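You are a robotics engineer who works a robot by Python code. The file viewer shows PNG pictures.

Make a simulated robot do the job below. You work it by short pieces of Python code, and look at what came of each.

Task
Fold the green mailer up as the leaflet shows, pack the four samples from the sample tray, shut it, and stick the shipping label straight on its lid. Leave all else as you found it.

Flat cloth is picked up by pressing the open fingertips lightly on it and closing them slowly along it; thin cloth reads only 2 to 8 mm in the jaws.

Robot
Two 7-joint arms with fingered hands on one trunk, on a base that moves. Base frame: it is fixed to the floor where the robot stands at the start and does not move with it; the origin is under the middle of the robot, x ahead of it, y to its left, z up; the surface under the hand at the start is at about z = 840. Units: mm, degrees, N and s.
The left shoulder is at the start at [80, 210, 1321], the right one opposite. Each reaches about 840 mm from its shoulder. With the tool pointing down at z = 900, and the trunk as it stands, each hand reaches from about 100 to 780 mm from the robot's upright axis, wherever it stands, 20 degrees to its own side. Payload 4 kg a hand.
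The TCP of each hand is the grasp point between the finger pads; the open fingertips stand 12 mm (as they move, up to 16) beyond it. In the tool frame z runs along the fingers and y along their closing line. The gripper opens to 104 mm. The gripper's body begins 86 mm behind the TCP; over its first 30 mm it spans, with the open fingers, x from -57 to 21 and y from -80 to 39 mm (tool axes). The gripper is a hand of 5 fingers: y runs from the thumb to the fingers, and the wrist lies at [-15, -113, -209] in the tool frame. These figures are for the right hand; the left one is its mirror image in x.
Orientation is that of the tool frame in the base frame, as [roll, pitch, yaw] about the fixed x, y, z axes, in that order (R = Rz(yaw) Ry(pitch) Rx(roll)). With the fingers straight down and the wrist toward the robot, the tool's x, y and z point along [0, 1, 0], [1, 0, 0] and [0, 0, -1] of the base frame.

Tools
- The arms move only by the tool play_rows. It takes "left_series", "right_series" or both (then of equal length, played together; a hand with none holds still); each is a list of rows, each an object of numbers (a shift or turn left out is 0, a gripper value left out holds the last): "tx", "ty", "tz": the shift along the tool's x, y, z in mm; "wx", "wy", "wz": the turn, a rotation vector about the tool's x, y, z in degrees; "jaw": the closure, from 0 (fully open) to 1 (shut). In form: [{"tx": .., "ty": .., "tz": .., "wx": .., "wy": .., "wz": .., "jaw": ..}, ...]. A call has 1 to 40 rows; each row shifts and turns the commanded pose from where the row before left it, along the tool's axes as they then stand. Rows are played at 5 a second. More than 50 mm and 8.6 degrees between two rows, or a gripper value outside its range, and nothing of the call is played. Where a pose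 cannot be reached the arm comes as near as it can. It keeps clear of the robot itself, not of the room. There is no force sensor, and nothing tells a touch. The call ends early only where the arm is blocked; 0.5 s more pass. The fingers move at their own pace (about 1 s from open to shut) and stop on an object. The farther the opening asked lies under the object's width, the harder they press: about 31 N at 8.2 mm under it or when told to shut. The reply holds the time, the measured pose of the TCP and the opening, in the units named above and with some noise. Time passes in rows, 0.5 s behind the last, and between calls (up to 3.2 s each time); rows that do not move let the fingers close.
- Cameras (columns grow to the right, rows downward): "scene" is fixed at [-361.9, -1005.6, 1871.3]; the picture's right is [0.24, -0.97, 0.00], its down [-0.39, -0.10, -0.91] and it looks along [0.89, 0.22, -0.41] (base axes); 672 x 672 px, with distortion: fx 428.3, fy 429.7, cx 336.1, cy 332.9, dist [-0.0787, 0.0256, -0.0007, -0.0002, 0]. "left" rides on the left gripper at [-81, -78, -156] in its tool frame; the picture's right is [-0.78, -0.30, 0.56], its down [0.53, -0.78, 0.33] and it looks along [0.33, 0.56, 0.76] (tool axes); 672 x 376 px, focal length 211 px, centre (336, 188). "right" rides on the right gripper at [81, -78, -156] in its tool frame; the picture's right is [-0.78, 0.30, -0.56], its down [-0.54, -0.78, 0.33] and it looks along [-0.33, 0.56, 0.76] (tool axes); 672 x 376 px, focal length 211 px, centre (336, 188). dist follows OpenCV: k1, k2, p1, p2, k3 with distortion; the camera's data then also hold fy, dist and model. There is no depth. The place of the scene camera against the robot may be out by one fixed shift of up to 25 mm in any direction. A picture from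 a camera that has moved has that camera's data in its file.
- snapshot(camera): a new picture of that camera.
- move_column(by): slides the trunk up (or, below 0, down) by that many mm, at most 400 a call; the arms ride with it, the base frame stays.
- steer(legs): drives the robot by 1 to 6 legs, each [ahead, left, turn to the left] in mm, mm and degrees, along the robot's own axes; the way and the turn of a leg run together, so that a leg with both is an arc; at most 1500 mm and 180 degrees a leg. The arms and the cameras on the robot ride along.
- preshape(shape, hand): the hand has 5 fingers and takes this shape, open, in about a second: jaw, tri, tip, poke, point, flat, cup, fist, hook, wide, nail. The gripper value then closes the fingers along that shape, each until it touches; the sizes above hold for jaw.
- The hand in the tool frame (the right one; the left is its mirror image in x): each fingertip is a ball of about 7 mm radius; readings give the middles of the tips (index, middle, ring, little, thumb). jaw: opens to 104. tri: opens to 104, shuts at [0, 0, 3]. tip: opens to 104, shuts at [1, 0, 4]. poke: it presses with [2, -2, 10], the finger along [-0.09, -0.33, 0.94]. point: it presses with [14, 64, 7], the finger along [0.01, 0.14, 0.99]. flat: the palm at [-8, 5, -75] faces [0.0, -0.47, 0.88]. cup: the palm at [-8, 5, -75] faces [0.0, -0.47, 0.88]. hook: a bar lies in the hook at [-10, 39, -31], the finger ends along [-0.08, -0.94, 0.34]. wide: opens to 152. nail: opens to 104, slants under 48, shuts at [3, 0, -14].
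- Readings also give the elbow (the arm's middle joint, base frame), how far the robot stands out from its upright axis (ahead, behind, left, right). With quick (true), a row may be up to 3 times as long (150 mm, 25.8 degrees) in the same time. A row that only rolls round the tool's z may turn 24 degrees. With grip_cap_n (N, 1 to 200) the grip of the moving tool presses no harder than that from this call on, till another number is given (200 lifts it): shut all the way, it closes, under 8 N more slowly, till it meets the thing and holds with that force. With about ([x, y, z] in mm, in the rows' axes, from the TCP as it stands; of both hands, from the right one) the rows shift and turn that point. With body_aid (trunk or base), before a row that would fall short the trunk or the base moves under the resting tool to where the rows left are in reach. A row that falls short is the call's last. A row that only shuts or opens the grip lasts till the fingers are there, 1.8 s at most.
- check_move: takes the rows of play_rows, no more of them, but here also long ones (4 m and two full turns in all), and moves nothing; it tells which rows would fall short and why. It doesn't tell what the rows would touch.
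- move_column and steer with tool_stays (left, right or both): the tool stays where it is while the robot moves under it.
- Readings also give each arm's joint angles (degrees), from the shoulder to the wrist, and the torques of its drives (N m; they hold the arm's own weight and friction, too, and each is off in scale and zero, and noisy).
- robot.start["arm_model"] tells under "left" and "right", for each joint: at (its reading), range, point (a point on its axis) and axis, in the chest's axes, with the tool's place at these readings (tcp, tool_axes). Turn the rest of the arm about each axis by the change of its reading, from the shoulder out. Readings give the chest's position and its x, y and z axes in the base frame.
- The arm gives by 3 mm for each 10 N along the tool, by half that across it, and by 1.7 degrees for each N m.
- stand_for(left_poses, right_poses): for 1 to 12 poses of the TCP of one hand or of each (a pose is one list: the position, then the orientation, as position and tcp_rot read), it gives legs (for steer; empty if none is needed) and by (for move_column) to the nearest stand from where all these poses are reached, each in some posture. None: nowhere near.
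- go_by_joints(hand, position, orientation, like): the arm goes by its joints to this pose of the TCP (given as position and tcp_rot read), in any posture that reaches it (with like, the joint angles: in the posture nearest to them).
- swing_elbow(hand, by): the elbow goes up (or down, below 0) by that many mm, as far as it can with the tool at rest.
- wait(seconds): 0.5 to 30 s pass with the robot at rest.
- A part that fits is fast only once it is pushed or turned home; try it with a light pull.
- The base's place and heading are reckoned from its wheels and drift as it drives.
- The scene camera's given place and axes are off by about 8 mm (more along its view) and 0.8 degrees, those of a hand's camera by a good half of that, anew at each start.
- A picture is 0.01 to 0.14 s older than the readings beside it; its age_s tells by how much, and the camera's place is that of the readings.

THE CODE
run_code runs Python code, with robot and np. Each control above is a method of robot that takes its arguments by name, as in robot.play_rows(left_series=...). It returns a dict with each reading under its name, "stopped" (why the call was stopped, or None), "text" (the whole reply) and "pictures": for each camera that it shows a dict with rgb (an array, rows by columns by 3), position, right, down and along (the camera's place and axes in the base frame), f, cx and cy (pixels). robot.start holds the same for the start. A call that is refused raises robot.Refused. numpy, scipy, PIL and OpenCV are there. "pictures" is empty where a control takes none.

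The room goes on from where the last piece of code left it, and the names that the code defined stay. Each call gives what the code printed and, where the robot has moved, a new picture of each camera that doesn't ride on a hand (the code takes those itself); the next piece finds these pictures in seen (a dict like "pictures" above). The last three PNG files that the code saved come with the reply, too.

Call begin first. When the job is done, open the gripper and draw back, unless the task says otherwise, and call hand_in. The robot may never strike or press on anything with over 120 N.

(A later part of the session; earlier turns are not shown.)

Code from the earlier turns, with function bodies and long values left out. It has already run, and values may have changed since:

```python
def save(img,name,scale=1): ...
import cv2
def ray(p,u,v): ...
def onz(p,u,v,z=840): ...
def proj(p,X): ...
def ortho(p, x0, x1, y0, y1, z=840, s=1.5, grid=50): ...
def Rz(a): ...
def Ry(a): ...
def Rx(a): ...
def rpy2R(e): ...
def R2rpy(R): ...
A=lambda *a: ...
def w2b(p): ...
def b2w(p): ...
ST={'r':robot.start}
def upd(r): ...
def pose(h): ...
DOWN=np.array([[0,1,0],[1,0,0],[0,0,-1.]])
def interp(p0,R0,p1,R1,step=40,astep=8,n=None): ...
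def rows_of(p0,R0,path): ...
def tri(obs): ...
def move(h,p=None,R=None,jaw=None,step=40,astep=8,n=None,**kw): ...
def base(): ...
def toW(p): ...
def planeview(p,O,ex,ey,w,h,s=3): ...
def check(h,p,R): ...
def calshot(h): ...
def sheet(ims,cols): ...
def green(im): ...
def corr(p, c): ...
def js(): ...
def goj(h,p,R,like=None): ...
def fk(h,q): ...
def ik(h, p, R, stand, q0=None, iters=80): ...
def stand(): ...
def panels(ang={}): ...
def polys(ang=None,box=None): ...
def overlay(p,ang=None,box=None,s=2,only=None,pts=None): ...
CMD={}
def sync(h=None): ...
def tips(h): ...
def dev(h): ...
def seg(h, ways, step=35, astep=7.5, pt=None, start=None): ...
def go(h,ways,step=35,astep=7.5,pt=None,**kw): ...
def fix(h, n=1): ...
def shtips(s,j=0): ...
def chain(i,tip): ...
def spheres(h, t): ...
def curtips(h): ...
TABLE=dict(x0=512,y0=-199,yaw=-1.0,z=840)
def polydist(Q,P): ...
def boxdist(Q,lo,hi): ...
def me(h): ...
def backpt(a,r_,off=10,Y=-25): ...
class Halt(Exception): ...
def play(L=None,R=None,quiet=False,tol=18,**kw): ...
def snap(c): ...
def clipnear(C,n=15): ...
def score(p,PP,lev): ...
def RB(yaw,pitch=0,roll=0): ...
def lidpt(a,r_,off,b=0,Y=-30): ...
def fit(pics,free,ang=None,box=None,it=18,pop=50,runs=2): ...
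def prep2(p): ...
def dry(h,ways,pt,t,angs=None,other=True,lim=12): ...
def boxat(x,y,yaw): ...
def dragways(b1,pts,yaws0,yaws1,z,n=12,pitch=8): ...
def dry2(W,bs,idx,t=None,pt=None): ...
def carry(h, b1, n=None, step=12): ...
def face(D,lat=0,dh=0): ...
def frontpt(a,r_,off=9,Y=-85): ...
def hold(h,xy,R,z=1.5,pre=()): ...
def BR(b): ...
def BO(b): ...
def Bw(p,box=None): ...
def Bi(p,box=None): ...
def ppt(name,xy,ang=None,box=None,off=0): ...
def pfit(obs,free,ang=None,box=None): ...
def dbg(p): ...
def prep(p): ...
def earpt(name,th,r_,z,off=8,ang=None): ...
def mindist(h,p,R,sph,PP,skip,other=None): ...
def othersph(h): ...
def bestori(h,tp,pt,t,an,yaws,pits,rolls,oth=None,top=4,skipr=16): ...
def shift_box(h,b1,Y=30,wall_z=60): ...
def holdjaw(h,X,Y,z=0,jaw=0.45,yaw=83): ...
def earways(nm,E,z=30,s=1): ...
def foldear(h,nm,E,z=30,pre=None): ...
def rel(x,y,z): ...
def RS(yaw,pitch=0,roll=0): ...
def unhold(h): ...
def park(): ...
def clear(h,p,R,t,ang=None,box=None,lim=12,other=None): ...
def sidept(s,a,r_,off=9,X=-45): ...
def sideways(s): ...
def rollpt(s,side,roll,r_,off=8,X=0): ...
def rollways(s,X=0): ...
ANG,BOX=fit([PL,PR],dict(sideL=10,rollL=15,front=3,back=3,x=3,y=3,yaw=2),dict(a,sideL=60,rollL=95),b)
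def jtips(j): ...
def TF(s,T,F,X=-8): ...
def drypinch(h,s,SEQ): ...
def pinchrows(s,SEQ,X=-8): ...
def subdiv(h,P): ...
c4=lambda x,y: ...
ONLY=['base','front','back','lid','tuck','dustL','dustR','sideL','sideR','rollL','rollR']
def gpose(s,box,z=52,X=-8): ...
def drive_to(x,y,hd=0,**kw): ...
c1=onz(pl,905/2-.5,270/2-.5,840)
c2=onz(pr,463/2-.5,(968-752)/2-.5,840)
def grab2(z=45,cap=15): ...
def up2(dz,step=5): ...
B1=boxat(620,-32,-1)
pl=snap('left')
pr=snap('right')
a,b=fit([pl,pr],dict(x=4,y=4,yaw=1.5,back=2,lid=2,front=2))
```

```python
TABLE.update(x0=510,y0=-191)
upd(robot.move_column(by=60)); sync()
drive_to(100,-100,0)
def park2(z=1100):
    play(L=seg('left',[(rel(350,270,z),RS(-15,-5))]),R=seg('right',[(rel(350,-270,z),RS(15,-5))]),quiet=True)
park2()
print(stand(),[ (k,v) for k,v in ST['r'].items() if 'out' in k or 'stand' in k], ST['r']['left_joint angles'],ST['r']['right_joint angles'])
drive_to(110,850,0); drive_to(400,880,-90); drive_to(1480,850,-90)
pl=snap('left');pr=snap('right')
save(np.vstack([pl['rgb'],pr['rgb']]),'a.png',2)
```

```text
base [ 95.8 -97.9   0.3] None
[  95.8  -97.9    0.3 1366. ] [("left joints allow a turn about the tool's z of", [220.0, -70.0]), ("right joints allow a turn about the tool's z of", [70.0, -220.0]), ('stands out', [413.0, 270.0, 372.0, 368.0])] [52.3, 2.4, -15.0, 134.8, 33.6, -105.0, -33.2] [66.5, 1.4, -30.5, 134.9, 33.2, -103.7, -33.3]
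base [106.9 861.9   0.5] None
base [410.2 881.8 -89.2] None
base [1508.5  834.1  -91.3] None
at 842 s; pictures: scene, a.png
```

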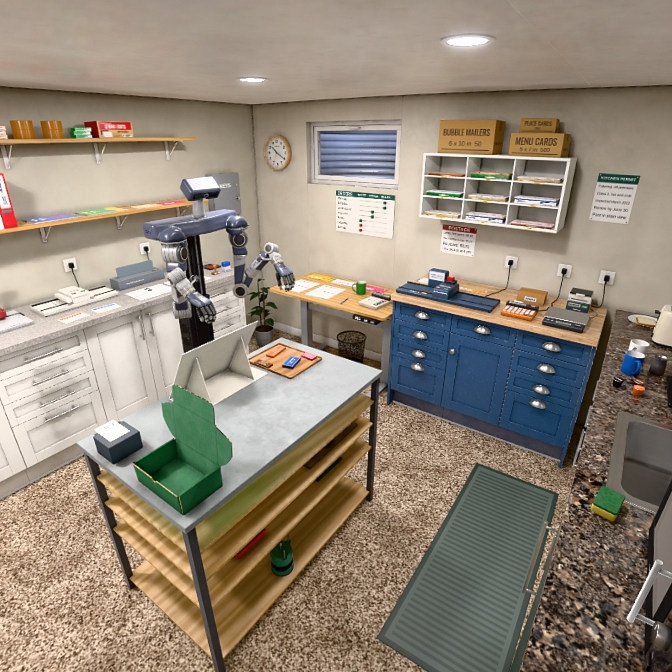

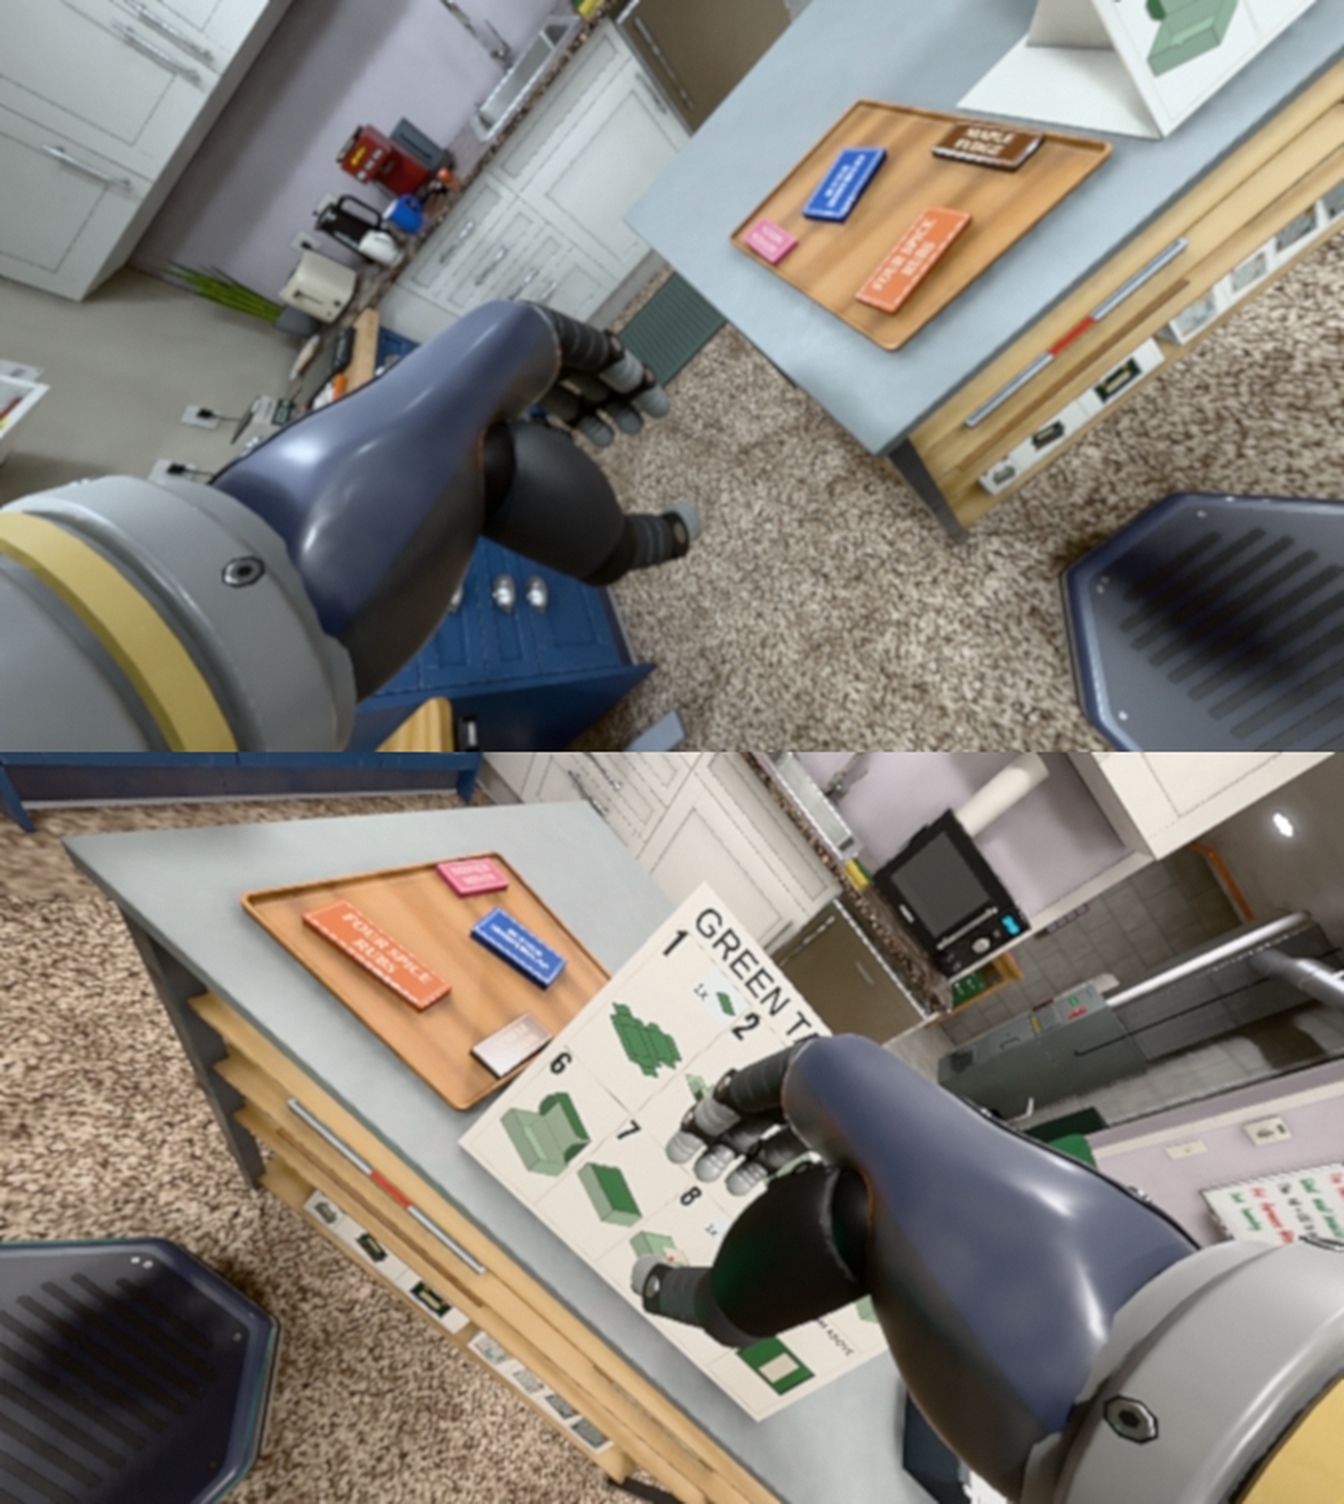

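```python
PA,PB=pl,pr
c2_=lambda x,y:(x/2-.25,y/2-.25)
for n,l,r in [('tray near +x',(892,350),(240,899)),('tray near -x',(1113,146),(460,1110)),('tray far +x',(729,239),(497,851)),('leaf corner',(1162,136),(457,1142)),('table corner',(876,452),(62,841)),('orange',(893,305),(304,915))]:
    print(n,*tri([(PA,*c2_(*l)),(PB,*c2_(r[0],r[1]-752))]))
drive_to(1600,800,-90)
V=[]
for p,yaw in [((1640,330,1000),-110),((1570,330,950),-110),((1600,200,950),-120),((1480,260,960),-120)]:
    go('left',[(A(*p),Rz(yaw)@DOWN,0.0)],quiet=True); V.append(snap('left'))
go('left',[(A(1600,330,1000),Rz(-110)@DOWN)],quiet=True)
save(np.vstack([np.hstack([V[0]['rgb'],V[1]['rgb']]),np.hstack([V[2]['rgb'],V[3]['rgb']])]),'a.png',1)
```

```text
tray near +x [1609.2  395.3  850.9] [0.6, 0.6]
tray near -x [1365.2  403.   852.8] [1.2, 1.2]
tray far +x [1602.2  102.1  853.6] [0.4, 0.4]
leaf corner [1345.2  424.6  847.7] [1.9, 1.9]
table corner [1690.7  449.9  838.2] [0.8, 0.8]
orange [1575.4  369.2  860.9] [2.1, 2.1]
base [1599.6  799.   -90.2] None
at 852 s; pictures: scene, a.png
```

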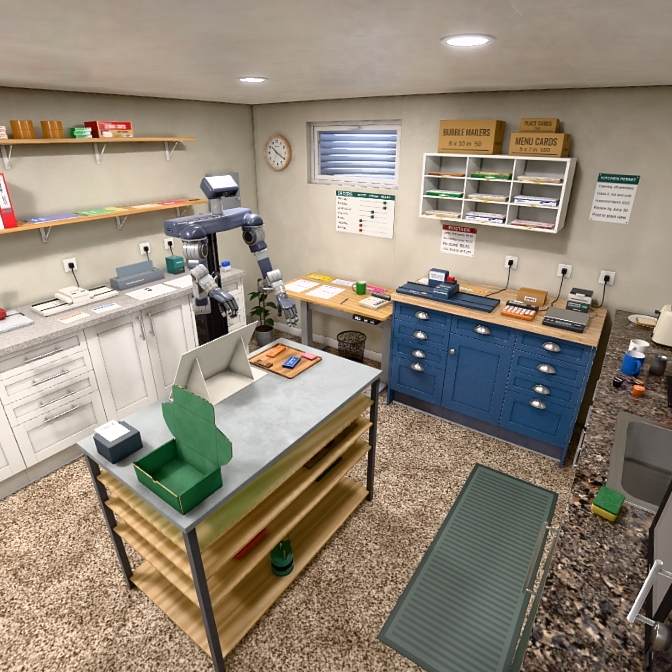

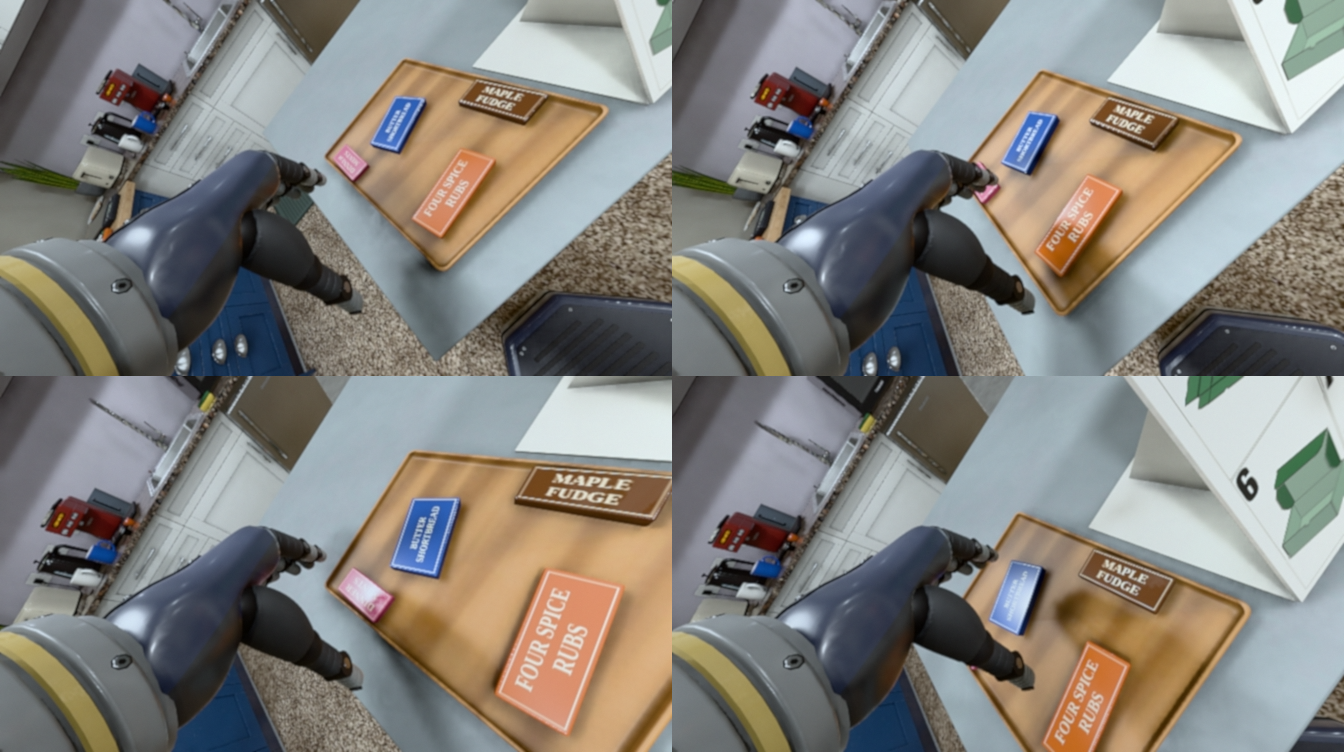

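```python
def patch(p,c,z,hx,hy,st=1.0):
    X,Y=np.meshgrid(np.arange(-hx,hx,st)+c[0],np.arange(-hy,hy,st)+c[1])
    uv,d=proj(p,np.stack([X.ravel(),Y.ravel(),np.full(X.size,z)],1)); m=uv.reshape(X.shape+(2,)).astype(np.float32)
    g=cv2.remap(p['rgb'].astype(np.float32),m[...,0],m[...,1],cv2.INTER_CUBIC).mean(2); g=g-cv2.GaussianBlur(g,(0,0),5)
    return g/np.linalg.norm(g)
def sweep(ps,c,hx,hy,zs=np.arange(836,880,.5)):
    sc=[]
    for z in zs:
        G=[patch(p,c,z,hx,hy) for p in ps]; sc.append(np.mean([(G[i]*G[j]).sum() for i in range(len(G)) for j in range(i)]))
    i=int(np.argmax(sc)); return zs[i],round(float(sc[i]),2)
for n,c,hx,hy,ps in [('orange',(1520,335),45,18,V[:3]),('blue',(1470,185),38,20,V),('brown',(1390,300),14,35,V),('pink',(1578,160),18,32,[V[0],V[2],PA])]:
    print(n,sweep(ps,c,hx,hy))
save(np.hstack([ortho(V[0],1320,1640,70,440,858,2),ortho(V[2],1320,1640,70,440,858,2)]),'a.png',1)
```

```text
orange (np.float64(859.0), 0.73)
blue (np.float64(862.0), 0.75)
brown (np.float64(858.5), 0.7)
pink (np.float64(864.0), 0.56)
at 852 s; pictures: a.png
```

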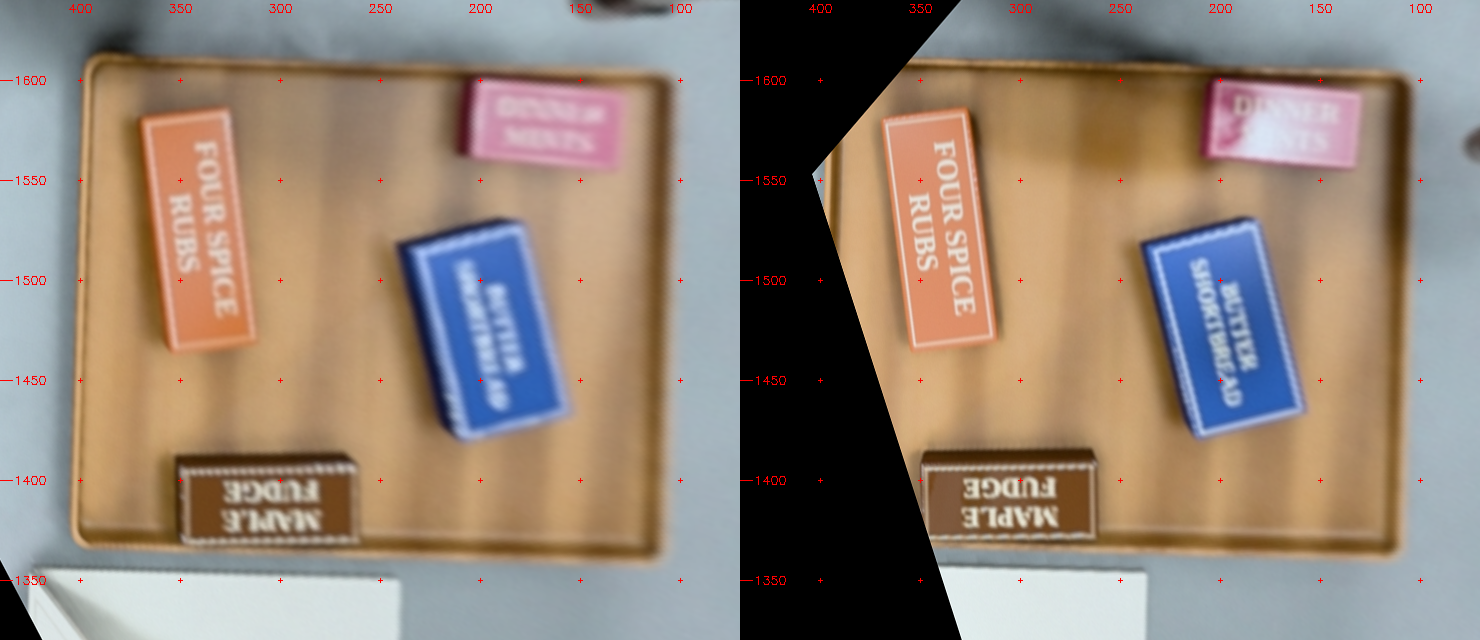

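```python
S={'orange':dict(c=A(1525.5,340,859),L=117,W=43,a=7.1),'blue':dict(c=A(1476.5,199,862),L=100,W=56,a=15.3),'pink':dict(c=A(1578,170,863),L=73,W=38,a=85),'brown':dict(c=A(1390,305,858.5),L=88,W=39.5,a=90)}
def scorn(s,z=None):
    c=s['c'].copy(); c[2]=c[2] if z is None else z
    return np.array([c+Rz(s['a'])@A(i*s['L']/2,j*s['W']/2,0) for i,j in[(1,1),(1,-1),(-1,-1),(-1,1)]])
def sover(p,zf,sc=4):
    im=cv2.resize(p['rgb'],None,fx=sc,fy=sc,interpolation=cv2.INTER_CUBIC)
    for s in S.values():
        for z,col in((None,(255,255,0)),(zf,(0,255,0))):
            for u,v in proj(p,scorn(s,z))[0]: cv2.drawMarker(im,(int((u+.5)*sc),int((v+.5)*sc)),col,0,8,1)
    return im
print(sweep([V[0],V[1],V[2]],(1450,280),25,20,np.arange(830,860,.5)), sweep([V[0],V[1],V[3]],(1440,365),25,20,np.arange(830,860,.5)))
save(sover(V[2],846)[250:1504,1280:],'a.png',1); save(sover(V[0],846)[200:1120,1260:2500],'b.png',1)
```

```text
(np.float64(847.0), 0.81) (np.float64(851.5), 0.52)
at 852 s; pictures: a.png, b.png
```

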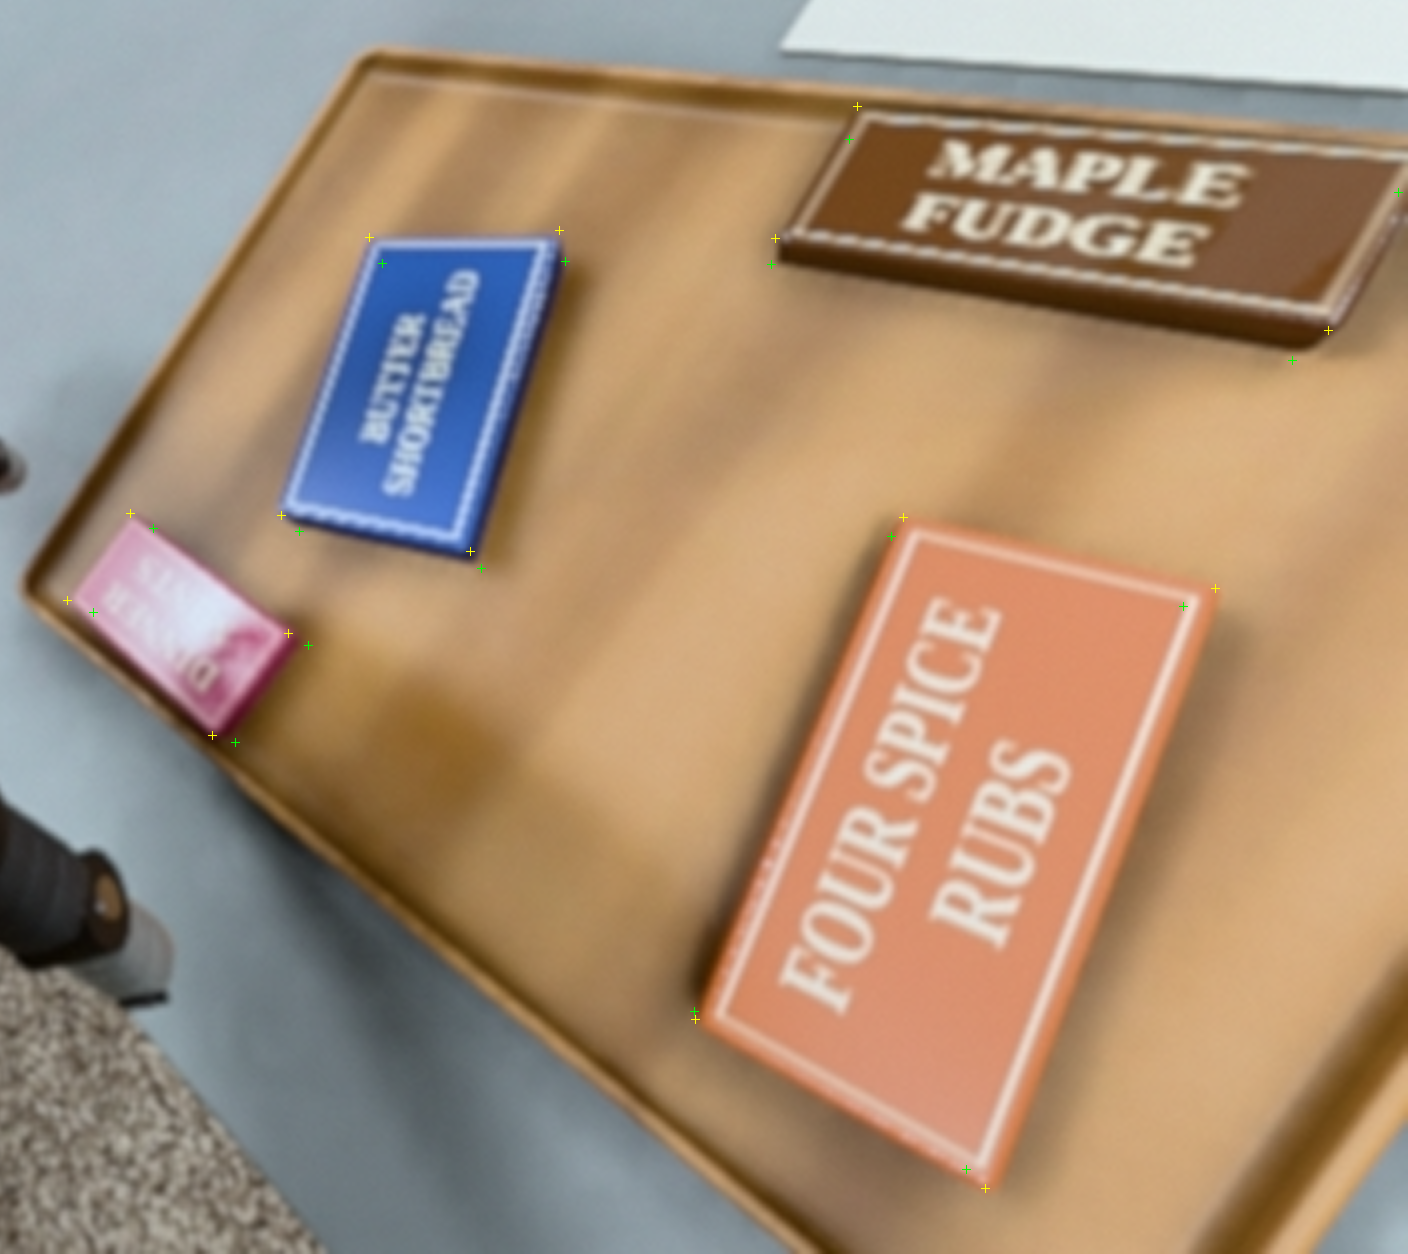

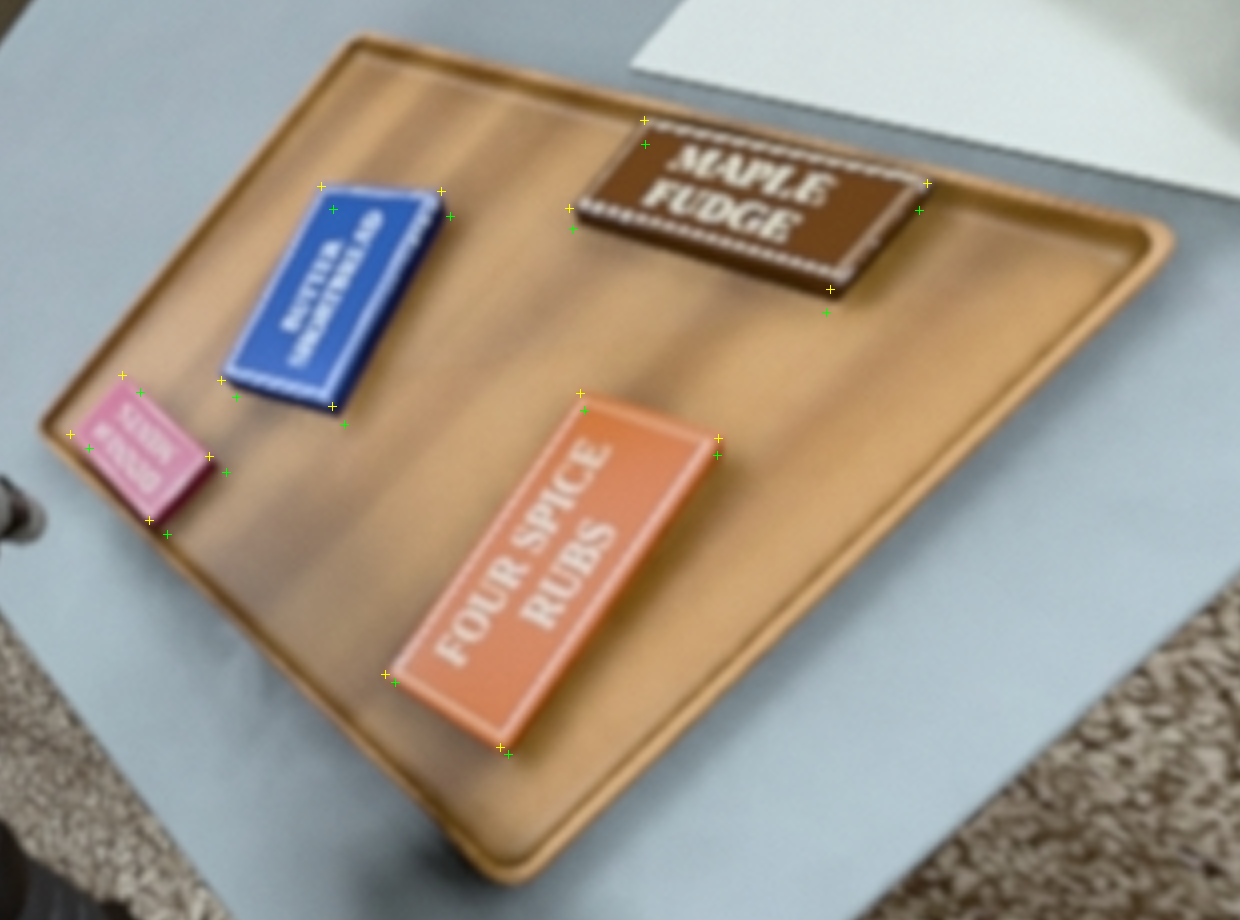

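```python
def spose(h,s,z,long=False,dyaw=0,off=6):
    yaw=(s['a']-90 if not long else s['a']-180)+dyaw
    R=Rz(yaw)@DOWN; p=s['c'].copy(); p[2]=z
    return p+R@A(off if h=='right' else -off,0,0),R
def feel(h,zmin,st=1.5,thr=1.3):
    fix(h); d0=dev(h)[0][2]
    while CMD[h][0][2]>zmin:
        go(h,[(CMD[h][0]-A(0,0,st),None)],quiet=True); d=dev(h)[0][2]-d0
        print(round(CMD[h][0][2],1),round(d,1),tips(h)[:,2],end=' | ')
        if d>thr: break
    print(); return CMD[h][0][2]+d+d0
s=S['orange']; p,R=spose('left',s,900)
go('left',[(p+A(0,0,50),R,0.38),(p,R,0.38)],step=25); fix('left')
go('left',[(spose('left',s,868)[0],R)],step=8)
pl=snap('left'); print(tips('left'))
save(sover(pl,847,2),'a.png',1)
```

```text
left err [ 0.6  0.5 -2. ] [-0.  -0.4  0.1]
  left fixed (array([-2.2, -0.4,  1.3]), array([-0.2, -0. ,  0.2]))
  left err [-0.5 -0.7  0.4] [-0.2 -0.   0.1]
[[1518.   300.   864.5]
 [1535.5  301.2  864.1]
 [1551.5  302.1  868.2]
 [1565.4  301.7  880.2]
 [1513.8  378.2  865.6]]
at 857 s; pictures: scene, a.png
```

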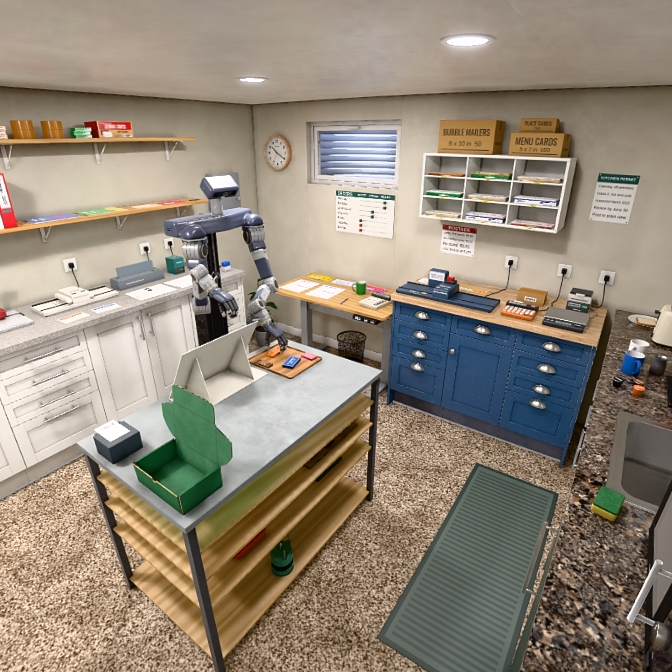

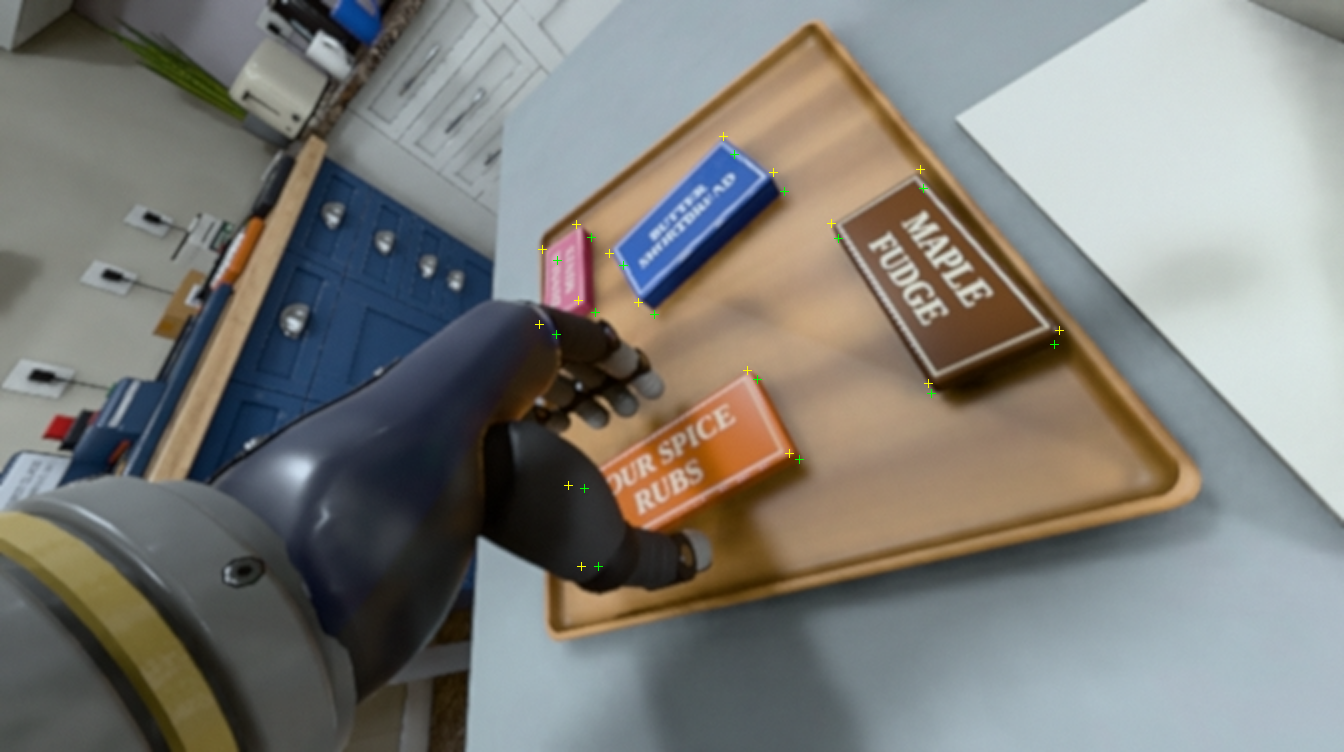

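```python
go('left',[(CMD['left'][0]-A(0,0,5),None,0.45)],step=3,quiet=True)
zc=feel('left',851); print(zc)
p=CMD['left'][0].copy(); p[2]=zc-0.3
go('left',[(p,None)],quiet=True)
go('left',[(p,None,1.0)]*6,grip_cap_n=8); print(ST['r']['left_grip_width'],tips('left'))
go('left',[(p+A(0,0,30),None)],step=6); print(ST['r']['left_grip_width'],tips('left'))
pl=snap('left');pr=snap('right')
save(np.vstack([sover(pl,845,2),sover(pr,845,2)]),'a.png',1)
```

```text
left fixed (array([ 2. , -1.8, -1. ]), array([ 0.3,  0.2, -0.4]))
861.5 0.8 [856.9 856.9 860.3 873.5 858.5] | 860.0 1.7 [856.3 856.3 859.7 872.9 857.9] | 
860.7
  left err [ 0.4 -0.8  0.3] [ 0.3  0.2 -0.3]
39.9 [[1517.2  312.5  856.8]
 [1533.9  314.3  856.6]
 [1550.9  317.4  859.4]
 [1565.1  321.1  872.7]
 [1515.   367.2  857.6]]
  left err [ 0.1 -0.7  0.6] [ 0.3  0.3 -0.3]
39.8 [[1516.9  312.6  887.1]
 [1533.7  312.5  886.7]
 [1549.7  318.8  890.6]
 [1564.8  321.3  903. ]
 [1517.4  367.5  887.9]]
at 864 s; pictures: scene, a.png
```

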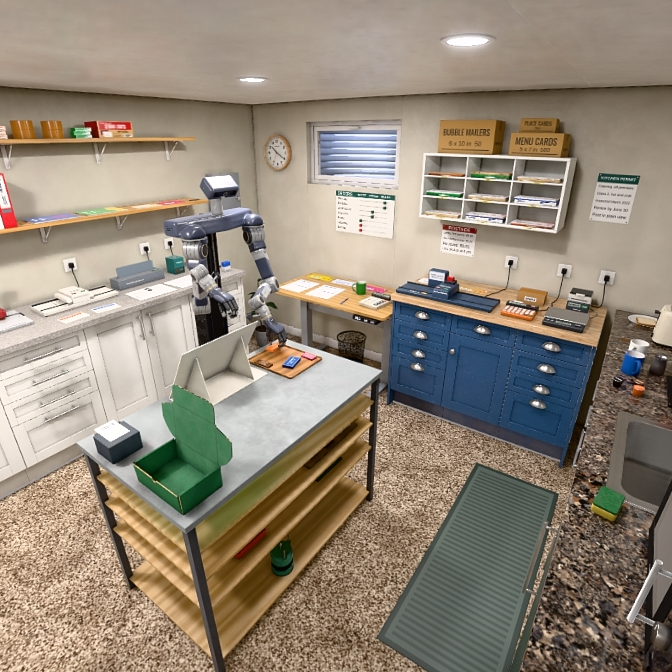

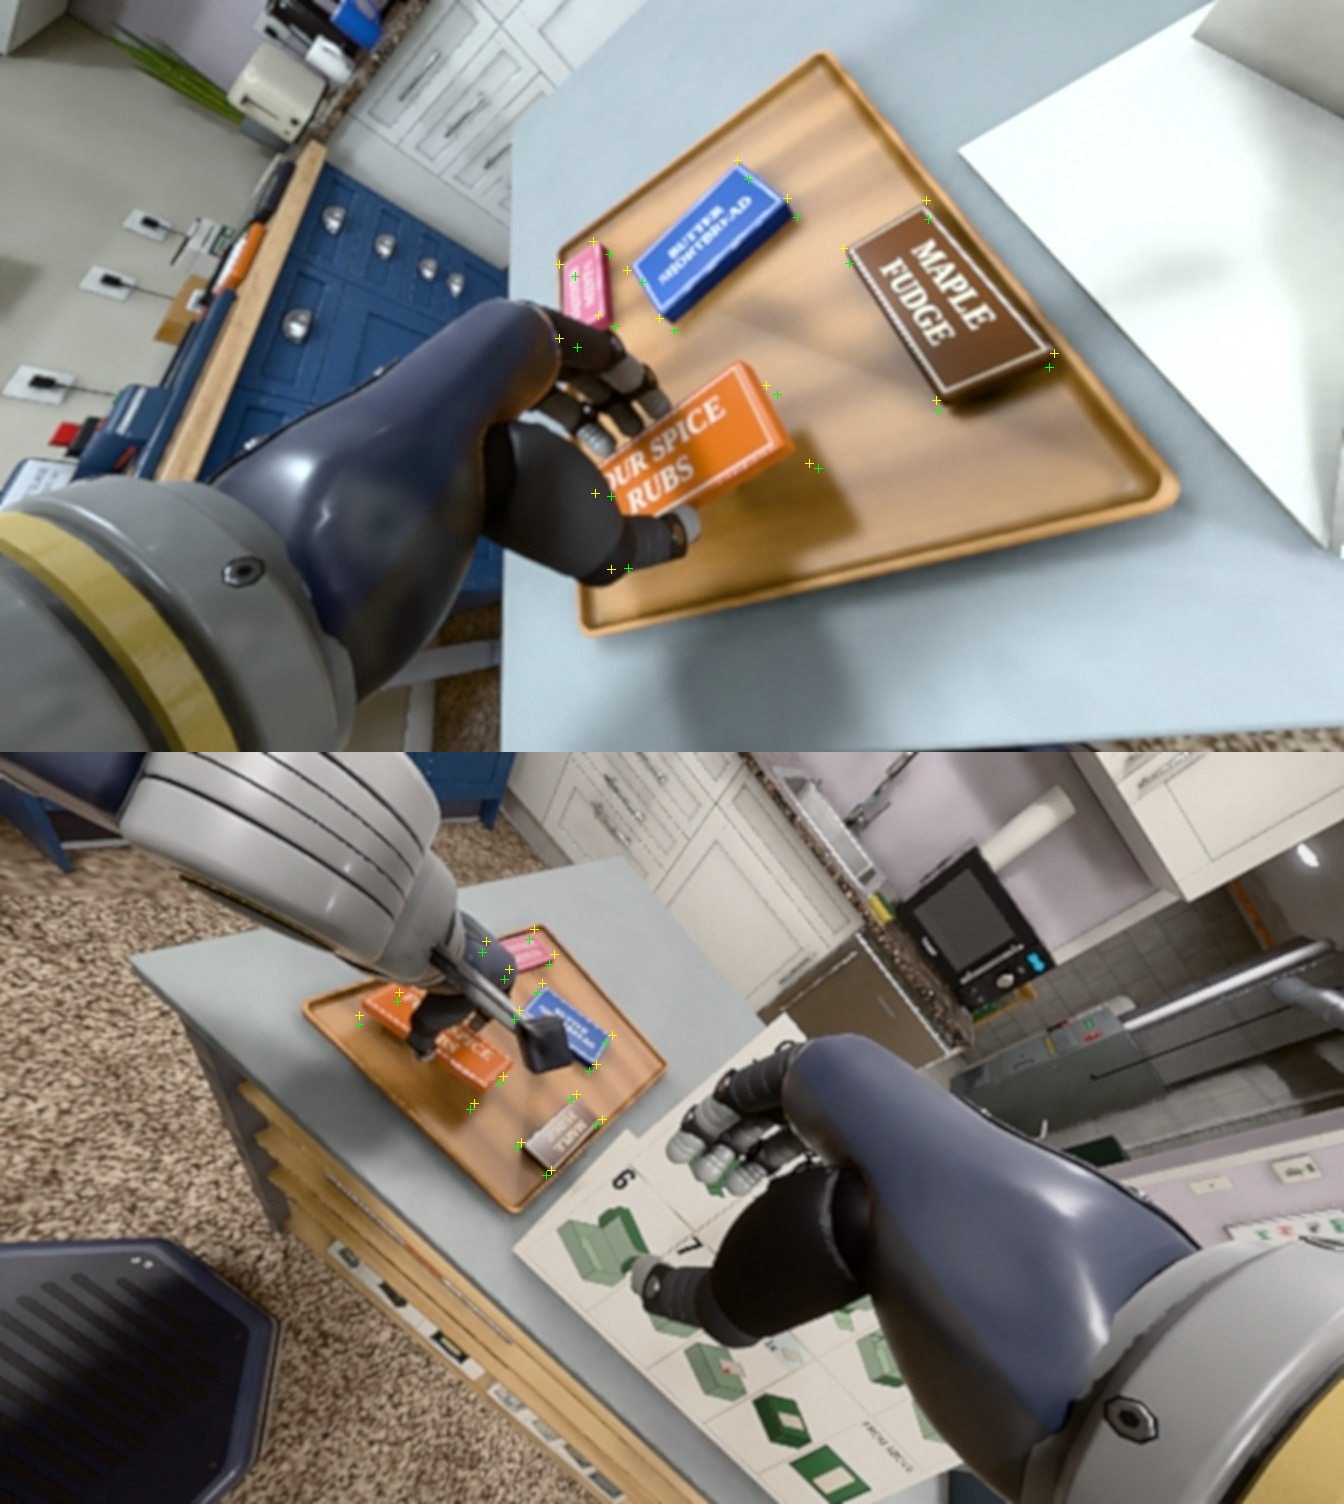

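```python
HELD={}
def keep(h,name,zc):
    s=S[name]; p,R=CMD[h]; HELD[h]=dict(name=name,zc=zc)
keep('left','orange',zc); SDONE={'orange':S.pop('orange')}
go('left',[(CMD['left'][0]+A(0,0,90),None),(rel(370,250,1100),RS(-10,0))],step=22)
s=S['blue']; p,R=spose('right',s,900)
go('right',[(A(1480,420,1080),Rz(-80)@DOWN,0.25),(p+A(15,30,110),R),(p,R)],step=25); fix('right')
pr=snap('right'); print(ST['r']['right_elbow'],ST['r']['right_joint angles'],ST['r']['left_grip_width'])
save(sover(pr,848,2),'a.png',1)
```

```text
left err [ 2.5 -1.5 -0.9] [ 0.3 -0.1 -0.3]
  right err [-1.2  0.1 -1. ] [-0.  -0.2 -0.2]
  right fixed (array([-0.4,  0.2,  0.3]), array([-0. , -0.2, -0.2]))
[1441.0, 73.4, 1107.0] [22.4, 33.4, -51.1, 64.1, 20.0, -50.1, 9.1] 38.7
at 874 s; pictures: scene, a.png
```

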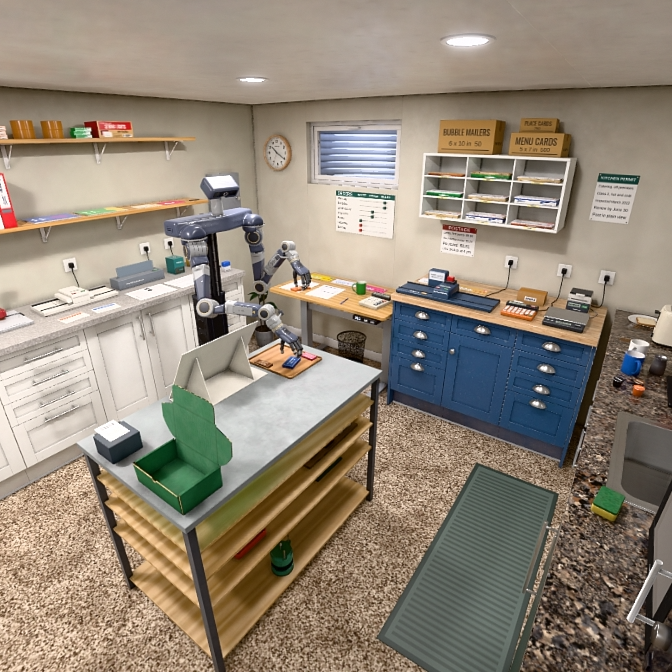

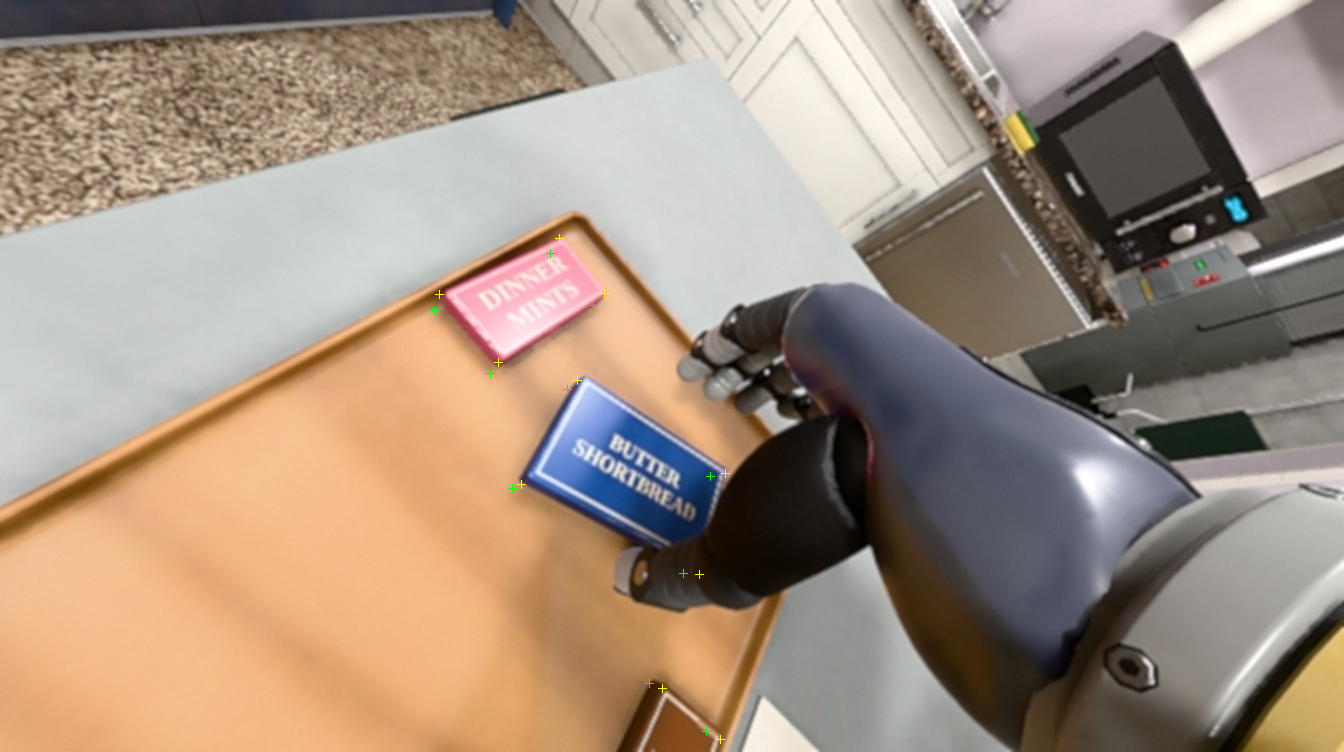

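```python
S['blue']['c']+=A(0,-2.5,0); s=S['blue']
go('right',[(spose('right',s,865)[0],None,0.3)],step=8)
zc=feel('right',856); print(zc)
p=CMD['right'][0].copy(); p[2]=zc-0.8
go('right',[(p,None)],quiet=True)
go('right',[(p,None,1.0)]*6,grip_cap_n=8); print(ST['r']['right_grip_width'],tips('right'))
go('right',[(p+A(0,0,30),None)],step=6); print(ST['r']['right_grip_width'],tips('right'),ST['r']['left_grip_width'])
pl=snap('left');pr=snap('right')
save(np.vstack([pl['rgb'],pr['rgb']]),'a.png',2)
```

```text
right err [-1.1  0.4  0.9] [-0.  -0.2 -0.2]
  right fixed (array([1.5, 0.5, 0.7]), array([-0.3,  0.3,  0.3]))
863.5 -0.8 [858.9 860.1 864.3 876.1 860.1] | 862.0 -0.5 [857.7 858.9 863.1 874.9 858.9] | 860.5 0.0 [856.6 857.8 861.9 873.7 858. ] | 859.0 0.3 [855.4 856.6 860.7 872.4 856.9] | 857.5 0.0 [853.6 854.8 859.  870.8 855. ] | 856.0 -0.1 [852.  853.2 857.3 869.1 853.4] | 
856.6
  right err [0.7 0.8 0.7] [-0.2  0.4  0.3]
51.5 [[1496.8  171.   852.8]
 [1480.   166.4  852.2]
 [1465.1  161.2  856.4]
 [1450.3  161.9  869.8]
 [1472.8  236.   853. ]]
  right err [0.9 1.6 0.2] [-0.4  0.2  0.4]
51.5 [[1497.   171.8  882.4]
 [1480.2  167.1  881.8]
 [1465.3  161.9  886. ]
 [1450.4  162.7  899.4]
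 [1472.8  236.7  882.4]] 39.9
at 884 s; pictures: scene, a.png
```

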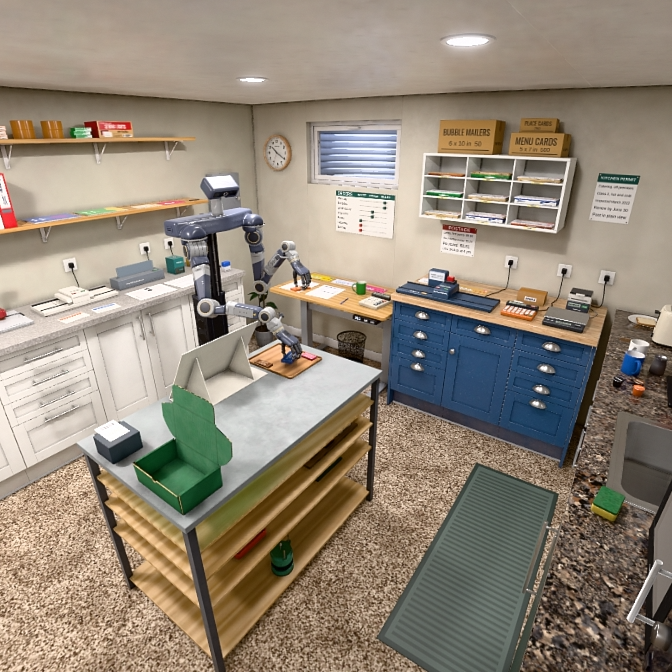

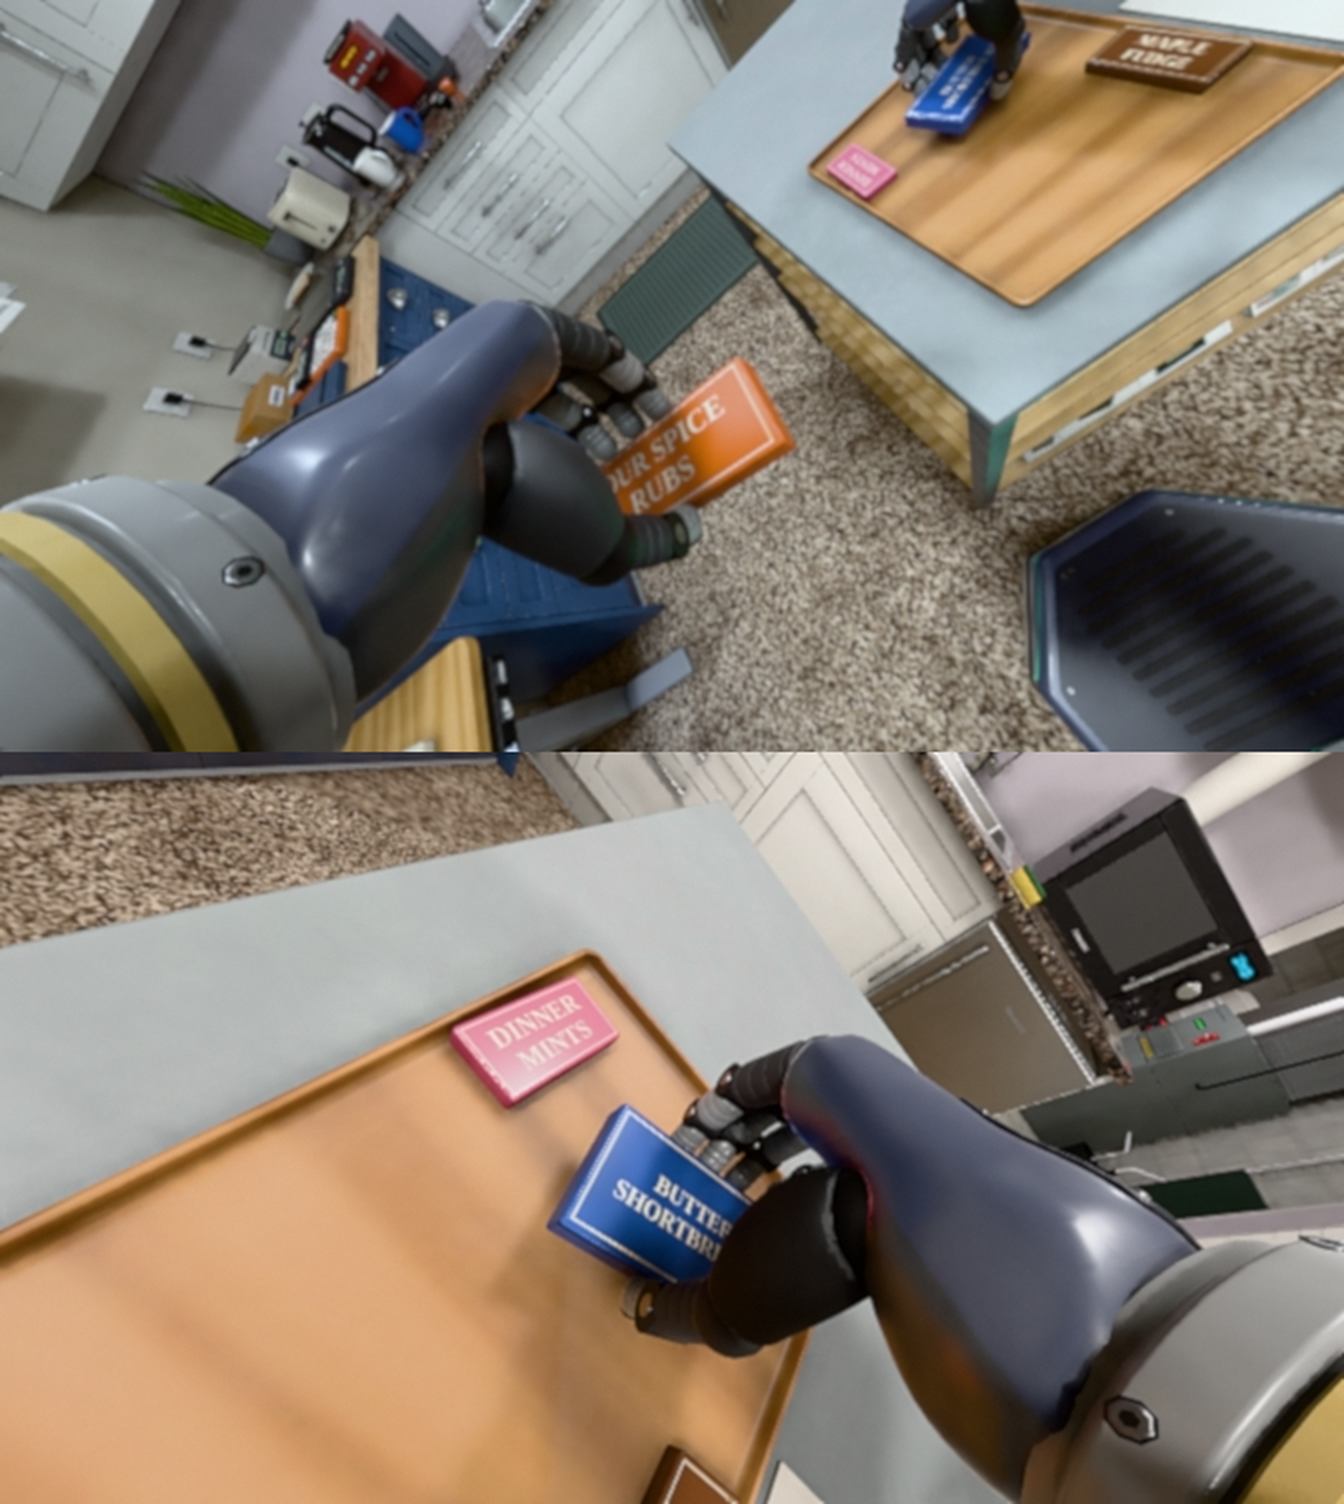

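```python
SDONE['blue']=S.pop('blue')
R=CMD['right'][1]
go('right',[(CMD['right'][0]+A(15,30,110),None),(A(1480,420,1080),Rz(-80)@DOWN),(rel(350,-250,1100),RS(10,0))],step=22)
s=SDONE['orange']; p,R=spose('left',s,900)
go('left',[(p+A(30,20,100),R),(p,R)],step=22); fix('left')
go('left',[(spose('left',s,861)[0],R)],step=6)
go('left',[(None,None,0.45)]*3)
zc=feel('left',852,thr=2.5); print(zc)
```

```text
right err [1.3 1.4 1.9] [0.1 0.4 0.5]
  left err [ 1.1 -0.1 -2.6] [ 0.3  0.2 -0.5]
  left fixed (array([-1.1, -1. ,  0.8]), array([-0.1, -0.1, -0.1]))
  left err [-1.6 -2.7  4.7] [-0.9 -0.1 -0.1]
  left err [-0.7 -1.2 -0.4] [-0.1 -0.  -0.2]
  left fixed (array([ 0. , -0.9,  1.2]), array([-0.1, -0. , -0.2]))
859.5 -1.3 [855.6 856.9 859.4 871.  856. ] | 858.0 -1.6 [853.8 855.1 857.6 869.2 854.2] | 856.5 -2.1 [851.8 853.1 855.6 867.2 852.2] | 855.0 -0.9 [851.5 852.8 855.3 866.9 851.9] | 853.5 0.9 [851.8 853.1 855.6 867.2 852.7] | 852.0 2.6 [852.3 852.1 855.7 867.2 853. ] | 
855.8
at 902 s; pictures: scene
```

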